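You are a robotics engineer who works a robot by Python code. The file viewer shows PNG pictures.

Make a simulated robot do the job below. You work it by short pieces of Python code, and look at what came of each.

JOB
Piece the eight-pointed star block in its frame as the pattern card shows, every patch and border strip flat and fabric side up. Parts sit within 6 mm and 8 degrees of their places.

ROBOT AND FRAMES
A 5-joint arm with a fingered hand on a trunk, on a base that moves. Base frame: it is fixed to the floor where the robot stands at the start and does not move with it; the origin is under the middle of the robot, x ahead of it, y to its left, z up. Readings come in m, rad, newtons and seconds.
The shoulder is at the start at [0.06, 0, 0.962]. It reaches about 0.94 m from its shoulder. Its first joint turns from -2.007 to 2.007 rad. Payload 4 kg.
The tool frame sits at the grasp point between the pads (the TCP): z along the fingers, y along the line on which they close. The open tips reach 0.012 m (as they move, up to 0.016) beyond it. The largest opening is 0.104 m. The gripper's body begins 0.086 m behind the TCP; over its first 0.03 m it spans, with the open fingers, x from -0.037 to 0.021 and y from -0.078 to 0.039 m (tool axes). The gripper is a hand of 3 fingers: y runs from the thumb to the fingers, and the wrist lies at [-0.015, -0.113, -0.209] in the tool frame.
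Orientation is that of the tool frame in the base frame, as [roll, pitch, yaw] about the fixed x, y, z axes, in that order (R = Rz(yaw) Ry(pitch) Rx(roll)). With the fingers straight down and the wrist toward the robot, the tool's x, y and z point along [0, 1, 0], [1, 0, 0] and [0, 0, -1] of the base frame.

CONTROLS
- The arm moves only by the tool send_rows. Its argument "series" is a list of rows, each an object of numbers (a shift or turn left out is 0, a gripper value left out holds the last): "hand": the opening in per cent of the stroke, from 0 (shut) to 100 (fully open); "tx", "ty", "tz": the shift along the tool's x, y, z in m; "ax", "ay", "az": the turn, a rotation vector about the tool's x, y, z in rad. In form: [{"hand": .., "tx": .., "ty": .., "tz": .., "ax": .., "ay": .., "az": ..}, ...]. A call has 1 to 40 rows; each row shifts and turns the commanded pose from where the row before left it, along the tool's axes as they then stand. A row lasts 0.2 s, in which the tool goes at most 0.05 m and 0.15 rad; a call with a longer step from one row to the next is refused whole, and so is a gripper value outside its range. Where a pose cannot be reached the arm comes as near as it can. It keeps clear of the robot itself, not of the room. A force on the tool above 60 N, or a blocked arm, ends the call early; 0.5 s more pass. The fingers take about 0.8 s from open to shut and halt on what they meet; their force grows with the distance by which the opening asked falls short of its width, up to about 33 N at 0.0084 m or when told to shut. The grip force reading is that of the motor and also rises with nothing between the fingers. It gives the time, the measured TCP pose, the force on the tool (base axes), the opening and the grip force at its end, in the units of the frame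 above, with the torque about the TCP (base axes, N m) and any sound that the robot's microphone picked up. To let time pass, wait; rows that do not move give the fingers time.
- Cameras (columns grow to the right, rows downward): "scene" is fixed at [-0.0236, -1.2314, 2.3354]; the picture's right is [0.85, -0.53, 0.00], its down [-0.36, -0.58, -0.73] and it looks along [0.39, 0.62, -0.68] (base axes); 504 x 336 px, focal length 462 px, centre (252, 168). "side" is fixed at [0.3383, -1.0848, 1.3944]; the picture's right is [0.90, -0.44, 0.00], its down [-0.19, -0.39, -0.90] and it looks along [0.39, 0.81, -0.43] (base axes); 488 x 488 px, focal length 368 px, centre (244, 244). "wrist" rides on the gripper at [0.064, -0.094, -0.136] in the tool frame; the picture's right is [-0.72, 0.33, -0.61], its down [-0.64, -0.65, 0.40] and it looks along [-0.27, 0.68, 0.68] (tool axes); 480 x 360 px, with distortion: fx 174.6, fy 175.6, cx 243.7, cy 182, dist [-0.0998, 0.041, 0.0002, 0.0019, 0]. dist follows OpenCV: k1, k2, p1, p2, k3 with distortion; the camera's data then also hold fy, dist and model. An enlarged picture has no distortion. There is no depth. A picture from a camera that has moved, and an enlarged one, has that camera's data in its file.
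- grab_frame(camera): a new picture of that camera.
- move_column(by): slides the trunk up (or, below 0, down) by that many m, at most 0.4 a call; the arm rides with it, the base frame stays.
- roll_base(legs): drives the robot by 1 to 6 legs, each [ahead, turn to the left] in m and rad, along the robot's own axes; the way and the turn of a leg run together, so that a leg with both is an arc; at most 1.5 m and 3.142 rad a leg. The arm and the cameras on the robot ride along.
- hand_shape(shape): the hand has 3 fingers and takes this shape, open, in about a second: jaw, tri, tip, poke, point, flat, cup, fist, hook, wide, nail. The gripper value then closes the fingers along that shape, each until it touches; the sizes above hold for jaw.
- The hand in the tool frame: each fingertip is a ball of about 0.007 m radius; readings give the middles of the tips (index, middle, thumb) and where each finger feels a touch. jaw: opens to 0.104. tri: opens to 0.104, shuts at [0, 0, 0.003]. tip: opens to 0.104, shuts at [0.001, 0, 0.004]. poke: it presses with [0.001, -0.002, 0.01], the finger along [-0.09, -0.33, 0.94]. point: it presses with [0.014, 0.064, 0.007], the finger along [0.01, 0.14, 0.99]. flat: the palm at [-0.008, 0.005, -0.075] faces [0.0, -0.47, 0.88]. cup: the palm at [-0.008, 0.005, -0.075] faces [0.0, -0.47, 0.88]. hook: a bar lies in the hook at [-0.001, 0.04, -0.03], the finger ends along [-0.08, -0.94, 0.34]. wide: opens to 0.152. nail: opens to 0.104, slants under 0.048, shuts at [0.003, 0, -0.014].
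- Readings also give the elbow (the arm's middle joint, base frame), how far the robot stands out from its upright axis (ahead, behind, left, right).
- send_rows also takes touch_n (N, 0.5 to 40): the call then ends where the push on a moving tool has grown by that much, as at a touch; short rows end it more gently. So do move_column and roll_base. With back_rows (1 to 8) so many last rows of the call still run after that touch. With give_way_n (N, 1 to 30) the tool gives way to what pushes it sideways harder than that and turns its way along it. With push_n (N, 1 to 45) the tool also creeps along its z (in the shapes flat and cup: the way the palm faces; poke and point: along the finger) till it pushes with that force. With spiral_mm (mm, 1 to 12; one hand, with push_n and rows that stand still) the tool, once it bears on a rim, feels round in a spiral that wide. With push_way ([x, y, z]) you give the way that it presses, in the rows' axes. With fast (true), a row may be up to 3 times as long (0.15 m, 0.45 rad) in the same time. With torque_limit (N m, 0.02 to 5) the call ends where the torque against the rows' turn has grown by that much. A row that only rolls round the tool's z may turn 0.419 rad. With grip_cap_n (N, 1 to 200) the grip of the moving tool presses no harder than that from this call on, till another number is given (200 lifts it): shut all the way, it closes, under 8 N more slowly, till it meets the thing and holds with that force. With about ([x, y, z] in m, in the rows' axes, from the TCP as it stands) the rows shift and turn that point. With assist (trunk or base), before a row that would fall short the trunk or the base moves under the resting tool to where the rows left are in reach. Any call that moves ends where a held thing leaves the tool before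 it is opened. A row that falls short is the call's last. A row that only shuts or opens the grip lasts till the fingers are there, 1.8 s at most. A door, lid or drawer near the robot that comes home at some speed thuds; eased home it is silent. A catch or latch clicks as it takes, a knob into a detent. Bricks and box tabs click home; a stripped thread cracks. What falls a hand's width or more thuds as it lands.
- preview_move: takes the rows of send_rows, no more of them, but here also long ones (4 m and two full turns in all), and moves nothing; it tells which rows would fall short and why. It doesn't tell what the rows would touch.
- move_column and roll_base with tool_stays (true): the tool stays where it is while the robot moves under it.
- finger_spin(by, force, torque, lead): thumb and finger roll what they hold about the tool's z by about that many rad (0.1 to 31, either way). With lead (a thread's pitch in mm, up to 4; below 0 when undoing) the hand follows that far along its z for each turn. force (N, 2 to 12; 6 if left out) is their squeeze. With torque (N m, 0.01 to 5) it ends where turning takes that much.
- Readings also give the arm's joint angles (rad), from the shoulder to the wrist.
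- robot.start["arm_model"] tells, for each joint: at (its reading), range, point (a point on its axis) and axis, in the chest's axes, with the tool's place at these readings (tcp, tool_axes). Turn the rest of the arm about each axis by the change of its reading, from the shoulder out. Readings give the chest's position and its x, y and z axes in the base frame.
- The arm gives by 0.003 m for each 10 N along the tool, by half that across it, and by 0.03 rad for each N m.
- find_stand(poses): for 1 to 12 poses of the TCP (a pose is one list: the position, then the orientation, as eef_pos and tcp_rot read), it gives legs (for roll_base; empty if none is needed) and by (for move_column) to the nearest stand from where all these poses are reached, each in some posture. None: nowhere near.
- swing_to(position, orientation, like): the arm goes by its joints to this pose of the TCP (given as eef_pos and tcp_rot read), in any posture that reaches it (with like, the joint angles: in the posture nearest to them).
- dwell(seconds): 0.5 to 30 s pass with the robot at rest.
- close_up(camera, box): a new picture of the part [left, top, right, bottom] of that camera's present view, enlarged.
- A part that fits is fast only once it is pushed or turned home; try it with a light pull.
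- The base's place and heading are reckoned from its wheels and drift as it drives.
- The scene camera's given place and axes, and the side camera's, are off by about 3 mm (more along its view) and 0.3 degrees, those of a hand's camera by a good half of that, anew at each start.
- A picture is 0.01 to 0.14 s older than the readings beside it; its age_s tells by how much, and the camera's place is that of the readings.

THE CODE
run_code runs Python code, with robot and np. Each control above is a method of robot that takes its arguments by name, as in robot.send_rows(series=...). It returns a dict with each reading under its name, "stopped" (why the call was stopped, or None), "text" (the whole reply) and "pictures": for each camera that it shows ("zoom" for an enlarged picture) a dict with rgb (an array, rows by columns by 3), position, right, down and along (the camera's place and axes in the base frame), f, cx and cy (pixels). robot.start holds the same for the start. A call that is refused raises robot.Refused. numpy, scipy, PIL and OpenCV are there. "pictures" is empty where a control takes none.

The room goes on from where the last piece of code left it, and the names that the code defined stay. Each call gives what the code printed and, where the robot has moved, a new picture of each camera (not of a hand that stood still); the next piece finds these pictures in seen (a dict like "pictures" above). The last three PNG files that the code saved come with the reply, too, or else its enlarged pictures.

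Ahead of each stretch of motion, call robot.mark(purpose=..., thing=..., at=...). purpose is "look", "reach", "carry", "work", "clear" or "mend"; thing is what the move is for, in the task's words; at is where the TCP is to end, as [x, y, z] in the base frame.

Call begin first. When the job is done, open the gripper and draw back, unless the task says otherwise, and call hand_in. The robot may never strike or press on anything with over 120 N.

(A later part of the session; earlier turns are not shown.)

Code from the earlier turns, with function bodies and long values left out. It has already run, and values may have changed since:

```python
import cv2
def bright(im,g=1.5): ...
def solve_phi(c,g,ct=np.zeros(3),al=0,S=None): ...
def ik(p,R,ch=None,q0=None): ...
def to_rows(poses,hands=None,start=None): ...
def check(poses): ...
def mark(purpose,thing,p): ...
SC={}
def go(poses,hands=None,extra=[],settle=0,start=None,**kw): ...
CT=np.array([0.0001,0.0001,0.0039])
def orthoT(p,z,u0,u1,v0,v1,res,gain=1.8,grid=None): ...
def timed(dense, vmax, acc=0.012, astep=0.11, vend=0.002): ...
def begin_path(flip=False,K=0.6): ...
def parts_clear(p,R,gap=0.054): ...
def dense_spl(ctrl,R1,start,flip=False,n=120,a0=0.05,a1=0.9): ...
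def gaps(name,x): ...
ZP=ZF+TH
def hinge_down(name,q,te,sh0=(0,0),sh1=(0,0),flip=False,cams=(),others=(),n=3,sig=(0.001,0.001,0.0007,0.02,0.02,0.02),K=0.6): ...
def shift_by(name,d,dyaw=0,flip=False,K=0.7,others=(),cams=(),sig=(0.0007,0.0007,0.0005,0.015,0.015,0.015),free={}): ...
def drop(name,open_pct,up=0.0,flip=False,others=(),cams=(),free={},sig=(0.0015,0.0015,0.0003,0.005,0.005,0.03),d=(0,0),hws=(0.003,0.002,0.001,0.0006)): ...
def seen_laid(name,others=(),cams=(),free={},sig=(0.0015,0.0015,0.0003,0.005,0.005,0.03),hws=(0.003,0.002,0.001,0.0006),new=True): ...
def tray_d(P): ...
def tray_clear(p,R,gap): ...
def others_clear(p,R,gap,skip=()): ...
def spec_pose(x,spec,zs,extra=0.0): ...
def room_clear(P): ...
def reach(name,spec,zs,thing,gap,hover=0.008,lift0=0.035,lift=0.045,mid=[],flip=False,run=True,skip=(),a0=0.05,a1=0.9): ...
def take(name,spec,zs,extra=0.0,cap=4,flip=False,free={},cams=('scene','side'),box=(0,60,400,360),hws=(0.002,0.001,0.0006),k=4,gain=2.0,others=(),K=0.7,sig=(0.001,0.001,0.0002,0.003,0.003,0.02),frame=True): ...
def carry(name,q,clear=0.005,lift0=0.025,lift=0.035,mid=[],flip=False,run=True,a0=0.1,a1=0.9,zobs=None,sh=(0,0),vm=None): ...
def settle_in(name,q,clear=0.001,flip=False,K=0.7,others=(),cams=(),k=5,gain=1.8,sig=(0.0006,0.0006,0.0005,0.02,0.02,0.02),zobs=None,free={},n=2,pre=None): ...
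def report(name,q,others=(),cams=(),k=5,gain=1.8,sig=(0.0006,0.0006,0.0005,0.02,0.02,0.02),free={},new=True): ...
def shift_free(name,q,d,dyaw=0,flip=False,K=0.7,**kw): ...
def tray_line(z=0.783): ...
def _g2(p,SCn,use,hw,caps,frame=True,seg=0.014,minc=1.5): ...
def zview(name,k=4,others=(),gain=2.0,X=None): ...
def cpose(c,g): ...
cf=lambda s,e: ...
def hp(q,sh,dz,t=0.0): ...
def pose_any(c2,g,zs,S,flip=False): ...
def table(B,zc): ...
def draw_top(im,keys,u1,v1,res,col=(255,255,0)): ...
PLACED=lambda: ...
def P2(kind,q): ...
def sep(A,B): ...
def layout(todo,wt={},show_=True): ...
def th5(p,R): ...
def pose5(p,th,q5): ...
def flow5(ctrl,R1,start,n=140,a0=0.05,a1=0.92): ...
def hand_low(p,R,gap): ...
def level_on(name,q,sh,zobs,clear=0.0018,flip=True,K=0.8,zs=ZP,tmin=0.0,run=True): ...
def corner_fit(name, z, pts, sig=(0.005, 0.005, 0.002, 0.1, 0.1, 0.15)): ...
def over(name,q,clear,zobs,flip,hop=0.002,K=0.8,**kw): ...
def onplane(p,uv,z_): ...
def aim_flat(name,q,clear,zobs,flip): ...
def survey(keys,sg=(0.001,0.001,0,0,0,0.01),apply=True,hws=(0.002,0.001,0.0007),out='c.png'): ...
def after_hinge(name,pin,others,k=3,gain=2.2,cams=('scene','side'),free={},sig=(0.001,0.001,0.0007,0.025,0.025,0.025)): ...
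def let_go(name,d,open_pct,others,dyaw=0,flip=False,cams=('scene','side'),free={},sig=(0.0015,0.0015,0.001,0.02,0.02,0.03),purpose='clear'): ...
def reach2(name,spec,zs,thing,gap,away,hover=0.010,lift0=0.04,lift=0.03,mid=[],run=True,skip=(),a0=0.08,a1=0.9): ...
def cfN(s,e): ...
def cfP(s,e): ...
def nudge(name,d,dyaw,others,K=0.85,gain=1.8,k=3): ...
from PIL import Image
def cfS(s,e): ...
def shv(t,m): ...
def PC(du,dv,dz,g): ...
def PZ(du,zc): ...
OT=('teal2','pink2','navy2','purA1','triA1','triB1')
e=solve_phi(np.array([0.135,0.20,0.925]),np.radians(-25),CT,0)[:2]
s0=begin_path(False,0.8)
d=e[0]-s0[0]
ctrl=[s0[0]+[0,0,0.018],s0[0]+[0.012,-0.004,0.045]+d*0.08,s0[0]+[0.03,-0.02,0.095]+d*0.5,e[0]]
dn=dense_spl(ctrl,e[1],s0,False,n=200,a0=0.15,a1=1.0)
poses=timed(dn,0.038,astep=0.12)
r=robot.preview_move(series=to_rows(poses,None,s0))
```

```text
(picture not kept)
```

```python
hands=[None]*len(poses);hands[2]=100.0
mark('clear','finished star block',e[0]);go(poses,hands)
before={k:SC[k]['x'].copy() for k in PLACED()};print(len(before),list(before))
P=survey(list(before),sg=(0.001,0.001,0.001,0.02,0.02,0.01),apply=False)
A=orthoT(P[0],ZP,-0.16,0.16,-0.16,0.16,0.0004,gain=1.5)
card=robot.close_up(camera='side',box=[150,95,232,177])['pictures']['zoom']['rgb']
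Image.fromarray(np.hstack([A,cv2.resize(bright(card,1.5),(800,800),interpolation=cv2.INTER_CUBIC)])).save('a.png')
Image.fromarray(cv2.resize(bright(P[1]['rgb'][100:400],1.5),None,fx=2.6,fy=2.6,interpolation=cv2.INTER_CUBIC)).save('b.png')
```

```text
t 353.2 stop None p [0.1356 0.2001 0.9279] gam -24.82 phi 14.21 al 0.37 F [-0.4, 0.8, 1.0] gap 0.0981 grip 0.0
   tips [[0.0008, 0.0581, 0.0014], [-0.0101, -0.0042, -0.0467], [0.0002, -0.0605, 0.0016]] chest z 1.2097 {}
   err mm [ 1.19  1.01 -0.85] deg [0.01 0.4  0.18]
20 ['teal1', 'teal2', 'pink1', 'pink2', 'green1', 'green2', 'purA1', 'purA2', 'sqA1', 'sqA2', 'triA1', 'triA2', 'navy1', 'navy2', 'purB1', 'purB2', 'sqB1', 'sqB2', 'triB1', 'triB2']
obs [582, 457] med res 0.10
   teal1 [  15.89  117.83  773.7     0.45    0.01 -179.99] moved [-0.1   0.05 -0.09  0.02 -0.01  0.22] sd [0.44 0.58 0.68 0.81 0.12 0.11] n [92, 0]
   teal2 [ -16.05 -117.9   773.87   -0.35   -0.02    0.05] moved [ 0.07  0.06 -0.13 -0.35 -0.02 -0.  ] sd [0.11 0.17 0.14 0.56 0.06 0.07] n [92, 92]
   pink1 [118.22 -14.48 773.81   0.07   0.09  89.97] moved [ 0.11  0.12 -0.19  0.07  0.09 -0.04] sd [0.18 0.21 0.21 0.51 0.08 0.07] n [78, 48]
   pink2 [-118.17   15.72  773.88    0.07    0.07   89.97] moved [ 0.06 -0.   -0.12  0.07  0.07 -0.05] sd [0.11 0.18 0.15 0.45 0.06 0.05] n [78, 74]
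   green1 [ 52.49 -21.29 773.64   0.76  -0.42 -22.85] moved [ 1.17  0.08 -0.36  0.76 -0.42  0.11] sd [0.38 0.32 0.24 0.44 0.31 0.44] n [16, 16]
   green2 [-52.43  23.37 773.56   1.    -0.39 -22.03] moved [-0.53 -0.08 -0.44  1.   -0.39  0.07] sd [0.37 0.33 0.25 0.46 0.32 0.46] n [15, 14]
   purA1 [-50.79 -17.7  773.67   0.27  -0.01  22.59] moved [-0.09  0.35 -0.33  0.27 -0.01  0.28] sd [0.34 0.36 0.29 0.7  0.4  0.36] n [14, 15]
   purA2 [ 51.27  21.58 773.84  -0.34  -0.09  22.09] moved [ 0.76  0.4  -0.06 -0.31 -0.15 -0.14] sd [0.41 0.39 0.33 0.74 0.44 0.36] n [15, 16]
   sqA1 [ 72.56 -71.3  773.79  -0.05  -0.01  -0.2 ] moved [-0.21 -0.4  -0.21 -0.05 -0.01 -0.21] sd [0.27 0.32 0.27 0.26 0.28 0.35] n [16, 16]
   sqA2 [-71.35  72.75 773.89   0.1   -0.28  90.65] moved [-0.2  -0.15 -0.15  0.1  -0.34  0.23] sd [0.23 0.35 0.27 0.29 0.26 0.35] n [16, 16]
   triA1 [-87.96   1.08 773.79  -0.36   0.26   0.23] moved [ 0.03 -0.07 -0.16 -0.28  0.36 -0.09] sd [0.28 0.43 0.31 0.4  0.59 0.36] n [14, 14]
   triA2 [ -0.89  87.37 773.79   0.19   0.03 -90.21] moved [ 0.08 -0.11 -0.21  0.19  0.03  0.24] sd [0.34 0.33 0.25 0.41 0.51 0.45] n [13, 13]
   navy1 [ 21.27  52.27 773.79  -0.93  -1.49  68.28] moved [ 0.82  0.31 -0.21 -0.93 -1.49  0.43] sd [0.32 0.5  0.37 0.71 0.36 0.23] n [16, 16]
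   navy2 [-20.18 -52.14 773.63  -1.39  -1.03  67.56] moved [-0.5  -0.73 -0.37 -1.39 -1.03 -0.23] sd [0.28 0.45 0.33 0.67 0.3  0.2 ] n [16, 16]
   purB1 [-20.68  51.15 773.62  -0.47  -0.16 113.02] moved [-0.02 -0.18 -0.36 -0.47 -0.17  0.12] sd [0.43 0.58 0.38 0.71 0.46 0.5 ] n [16, 16]
   purB2 [ 22.83 -50.07 773.37  -1.14   0.22 112.87] moved [ 1.63 -0.67 -0.63 -1.13  0.21 -0.18] sd [0.39 0.55 0.38 0.78 0.48 0.47] n [16, 16]
   sqB1 [ 71.77  71.35 773.62  -0.05  -0.27   0.03] moved [-0.2   0.04 -0.01 -0.08 -0.22 -0.07] sd [0.27 0.35 0.26 0.26 0.29 0.36] n [16, 16]
   sqB2 [-70.93 -70.88 773.7    0.28   0.11 -89.81] moved [ 0.04  0.22 -0.21 -0.2   0.02 -0.03] sd [0.23 0.33 0.27 0.29 0.26 0.34] n [16, 16]
   triB1 [  0.54 -87.62 773.68  -0.03   0.14  90.57] moved [ 0.12  0.08 -0.32 -0.03  0.14 -0.  ] sd [0.27 0.32 0.26 0.42 0.5  0.4 ] n [13, 13]
   triB2 [  87.95    0.49  773.55    0.02    0.11 -180.12] moved [ 0.34 -0.12 -0.45  0.02  0.11 -0.08] sd [0.29 0.42 0.3  0.38 0.63 0.33] n [14, 14]
at 353 s; pictures: scene, wrist, side, c.png, a.png, b.png
```

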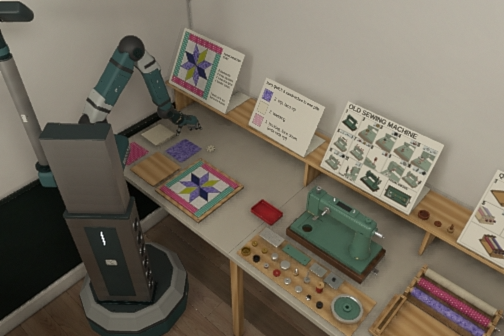

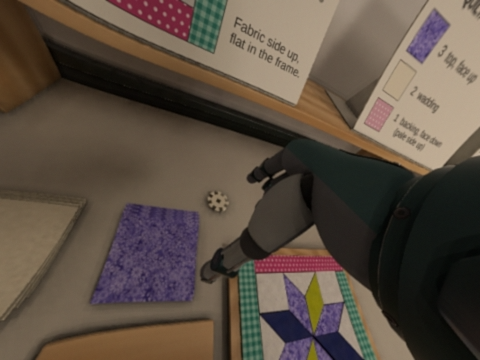

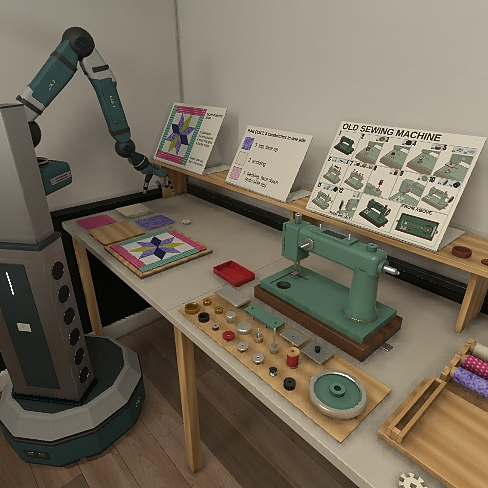

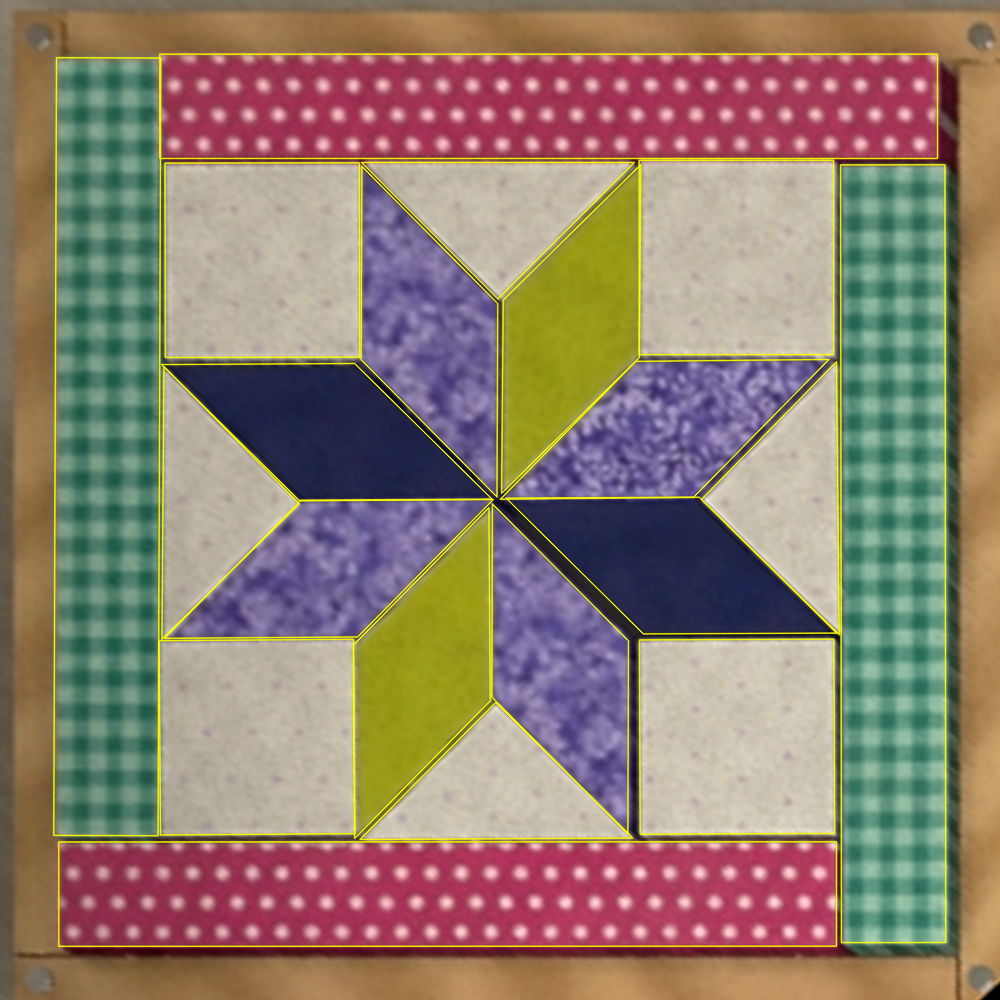

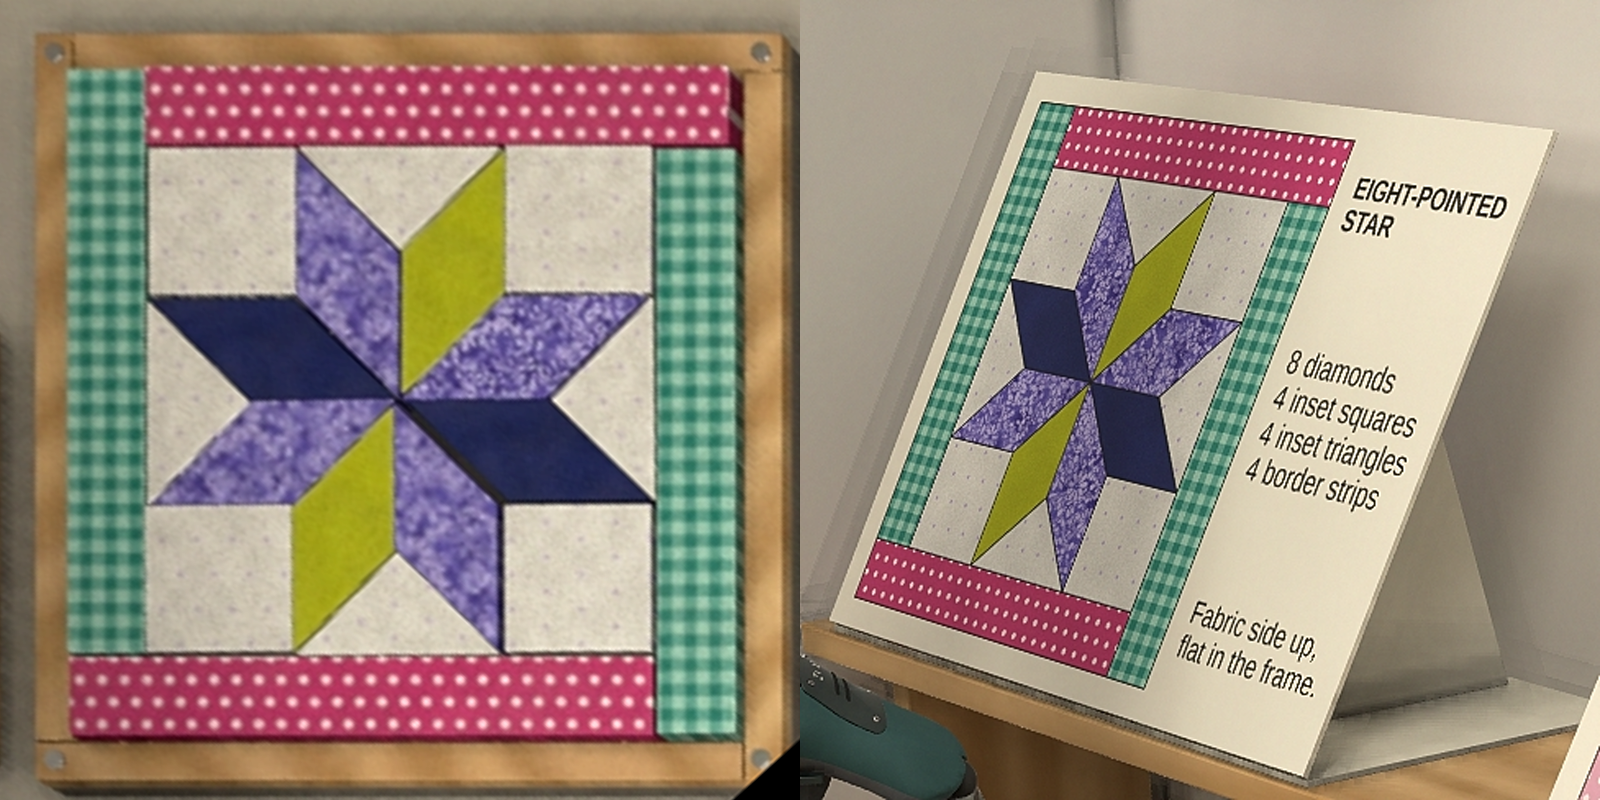

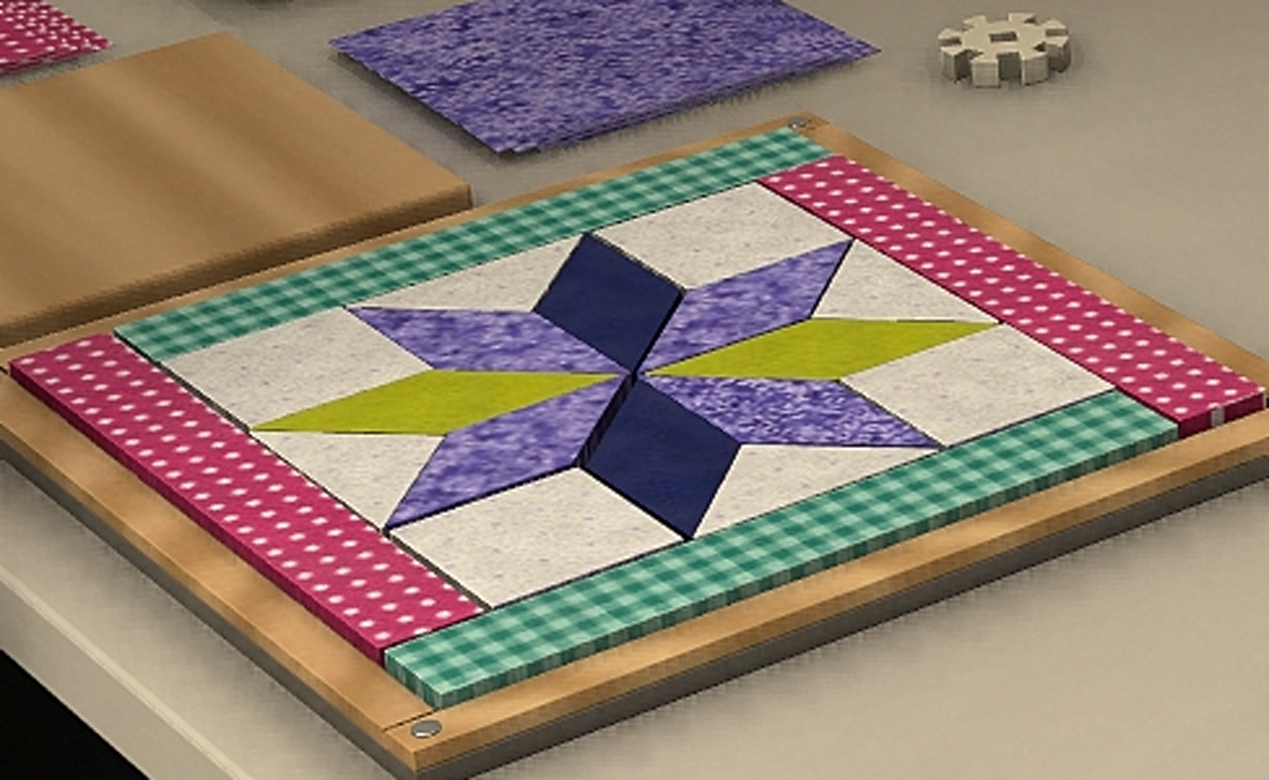

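```python
nomS=[(118.2,-16.0,90),(-118.2,16.0,90),(16.0,118.2,0),(-16.0,-118.2,0)]
nomD=[(51.0*a,21.1*b,22.5*a*b) for a in (1,-1) for b in (1,-1)]+[(21.1*a,51.0*b,67.5*a*b) for a in (1,-1) for b in (1,-1)]
nomQ=[(72*a,72*b,0) for a in (1,-1) for b in (1,-1)]
nomT=[(88,0,180),(-88,0,0),(0,88,-90),(0,-88,90)]
for k in before:
    x=SC[k]['x'];kind=SC[k]['kind'];L,per={'strip':(nomS,180)}.get(kind,(nomD,180) if kind.startswith('d') else (nomQ,90) if kind.startswith('s') else (nomT,360))
    n=min(L,key=lambda n:np.hypot(n[0]-x[0]*1e3,n[1]-x[1]*1e3));da=(np.degrees(x[5])-n[2]+per/2)%per-per/2
    print(k,kind,'off %.1f mm, %.1f deg'%(np.hypot(n[0]-x[0]*1e3,n[1]-x[1]*1e3),da))
now={cm:robot.grab_frame(camera=cm)['pictures'][cm]['rgb'] for cm in ('scene','side')}
A=np.hstack([robot.start['pictures']['scene']['rgb'][20:336,100:504],now['scene'][20:336,100:504]]);Image.fromarray(cv2.resize(bright(A,1.4),None,fx=2,fy=2,interpolation=cv2.INTER_CUBIC)).save('a.png')
A=np.hstack([robot.start['pictures']['side']['rgb'][90:488,50:488],now['side'][90:488,50:488]]);Image.fromarray(cv2.resize(bright(A,1.4),None,fx=1.85,fy=1.85,interpolation=cv2.INTER_CUBIC)).save('b.png')
z=robot.close_up(camera='wrist',box=[215,240,395,360])['pictures']['zoom']['rgb'];Image.fromarray(cv2.resize(bright(z,1.4),None,fx=2,fy=2,interpolation=cv2.INTER_CUBIC)).save('c.png')
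```

```text
teal1 strip off 0.4 mm, -0.2 deg
teal2 strip off 0.3 mm, 0.1 deg
pink1 strip off 1.4 mm, 0.0 deg
pink2 strip off 0.3 mm, 0.0 deg
green1 dia off 0.4 mm, -0.5 deg
green2 dia off 2.5 mm, 0.4 deg
purA1 dia off 3.1 mm, -0.2 deg
purA2 dia off 0.5 mm, -0.3 deg
sqA1 sq off 1.3 mm, 0.0 deg
sqA2 sq off 1.2 mm, 0.4 deg
triA1 tri off 1.2 mm, 0.3 deg
triA2 tri off 1.1 mm, -0.4 deg
navy1 dia off 1.2 mm, 0.3 deg
navy2 dia off 1.5 mm, 0.3 deg
purB1 dia off 0.5 mm, 0.4 deg
purB2 dia off 1.6 mm, 0.5 deg
sqB1 sq off 0.7 mm, 0.1 deg
sqB2 sq off 1.4 mm, 0.2 deg
triB1 tri off 0.5 mm, 0.6 deg
triB2 tri off 0.7 mm, -0.0 deg
at 353 s; pictures: a.png, b.png, c.png
```

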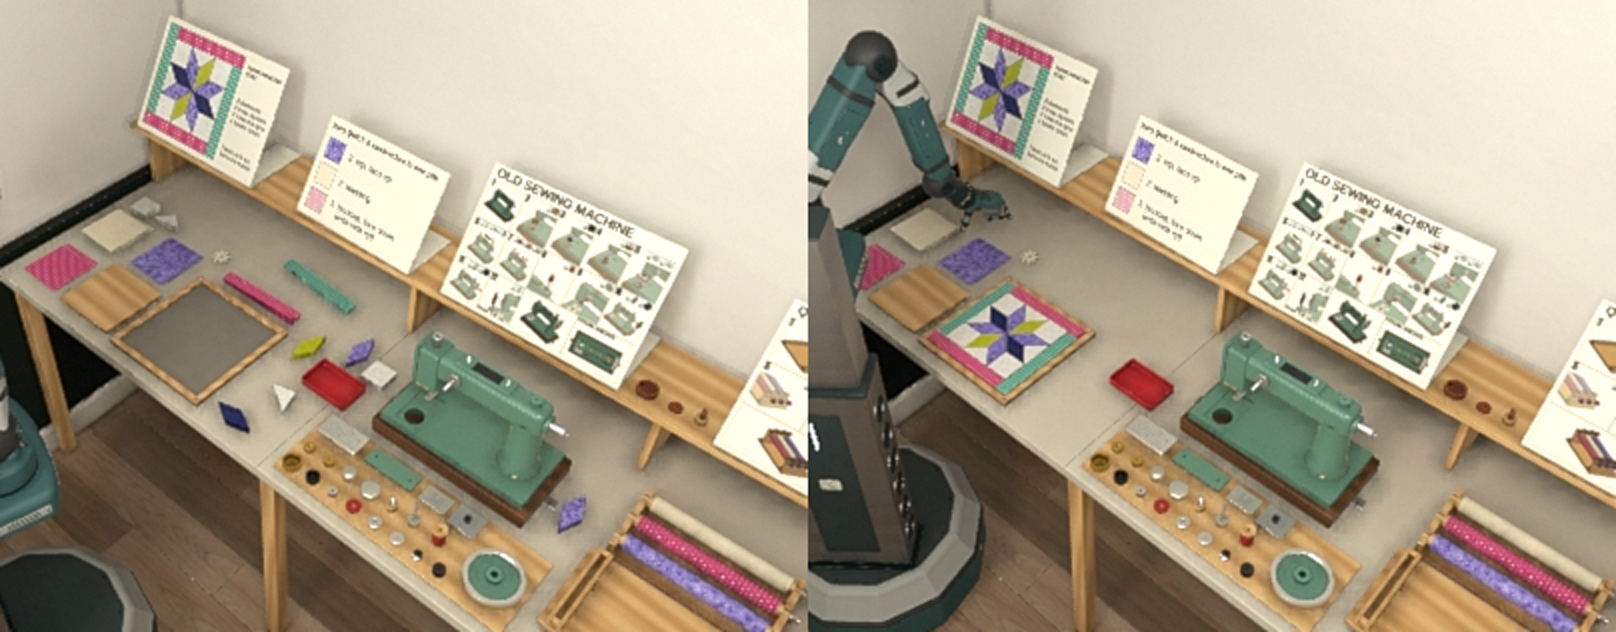

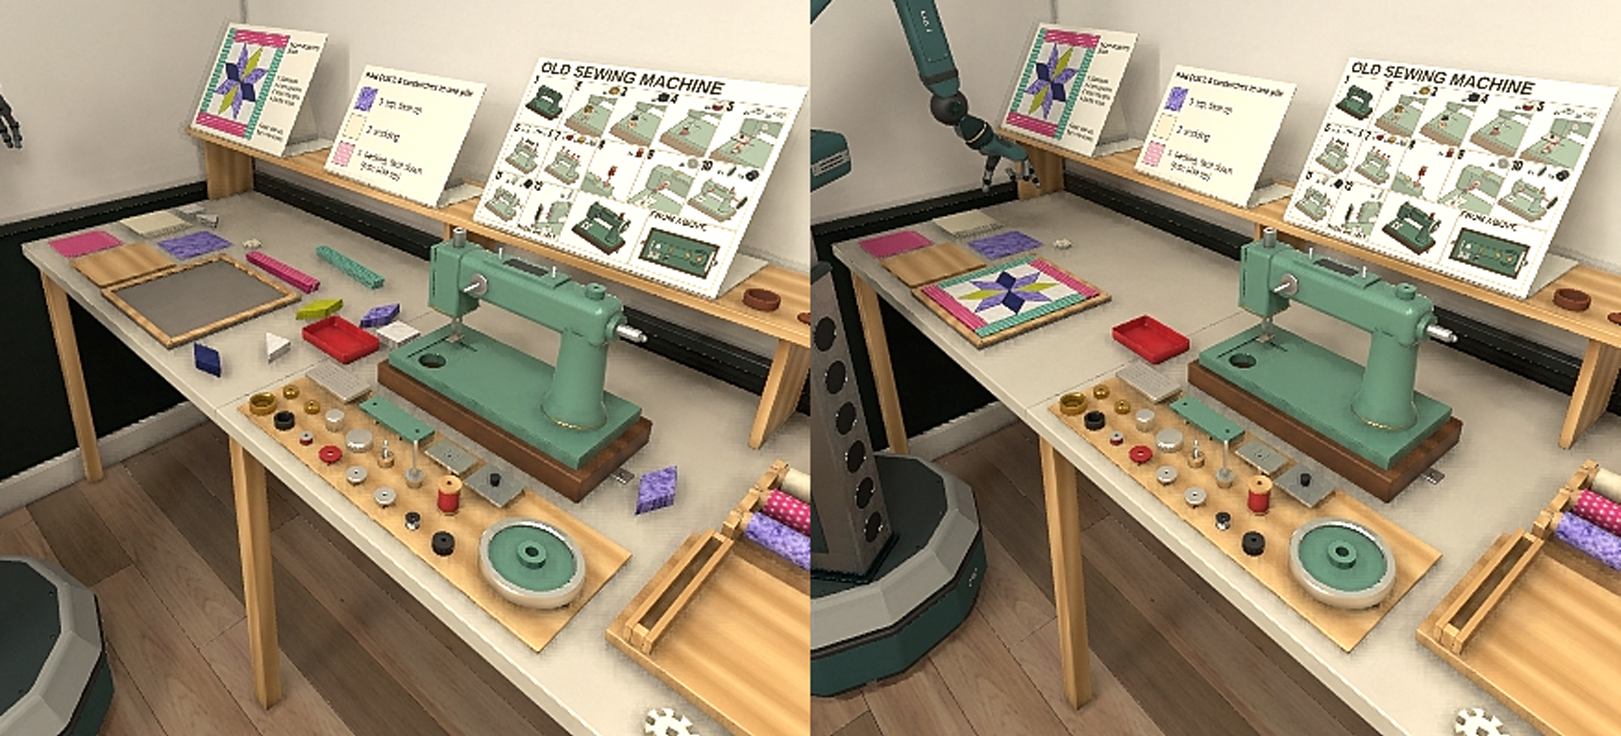

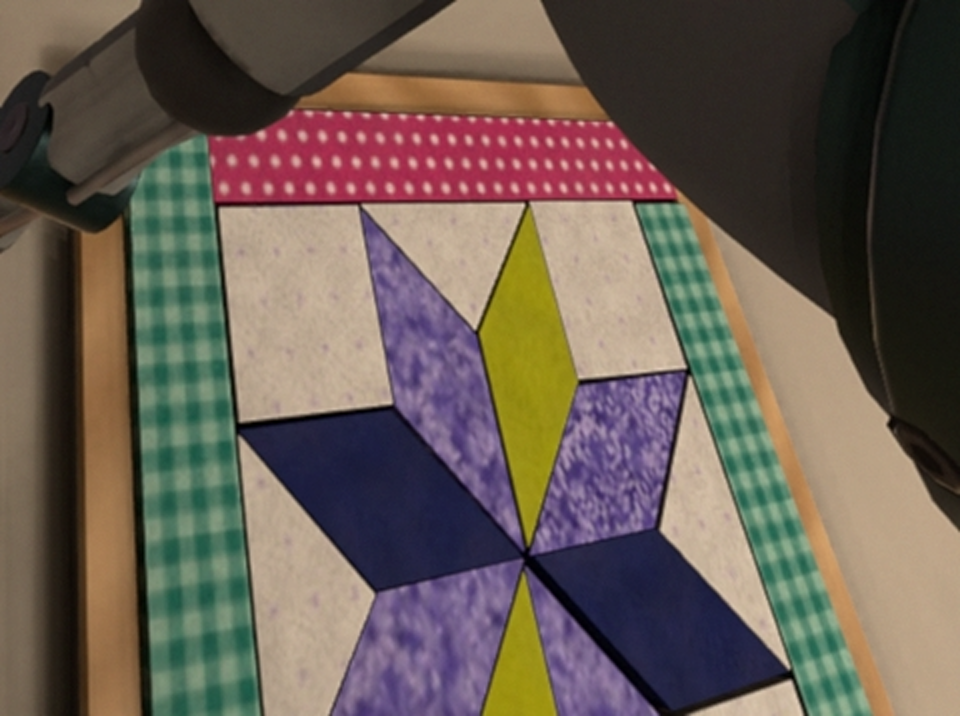

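Request:
hand_in()

```text
Handed in.
```

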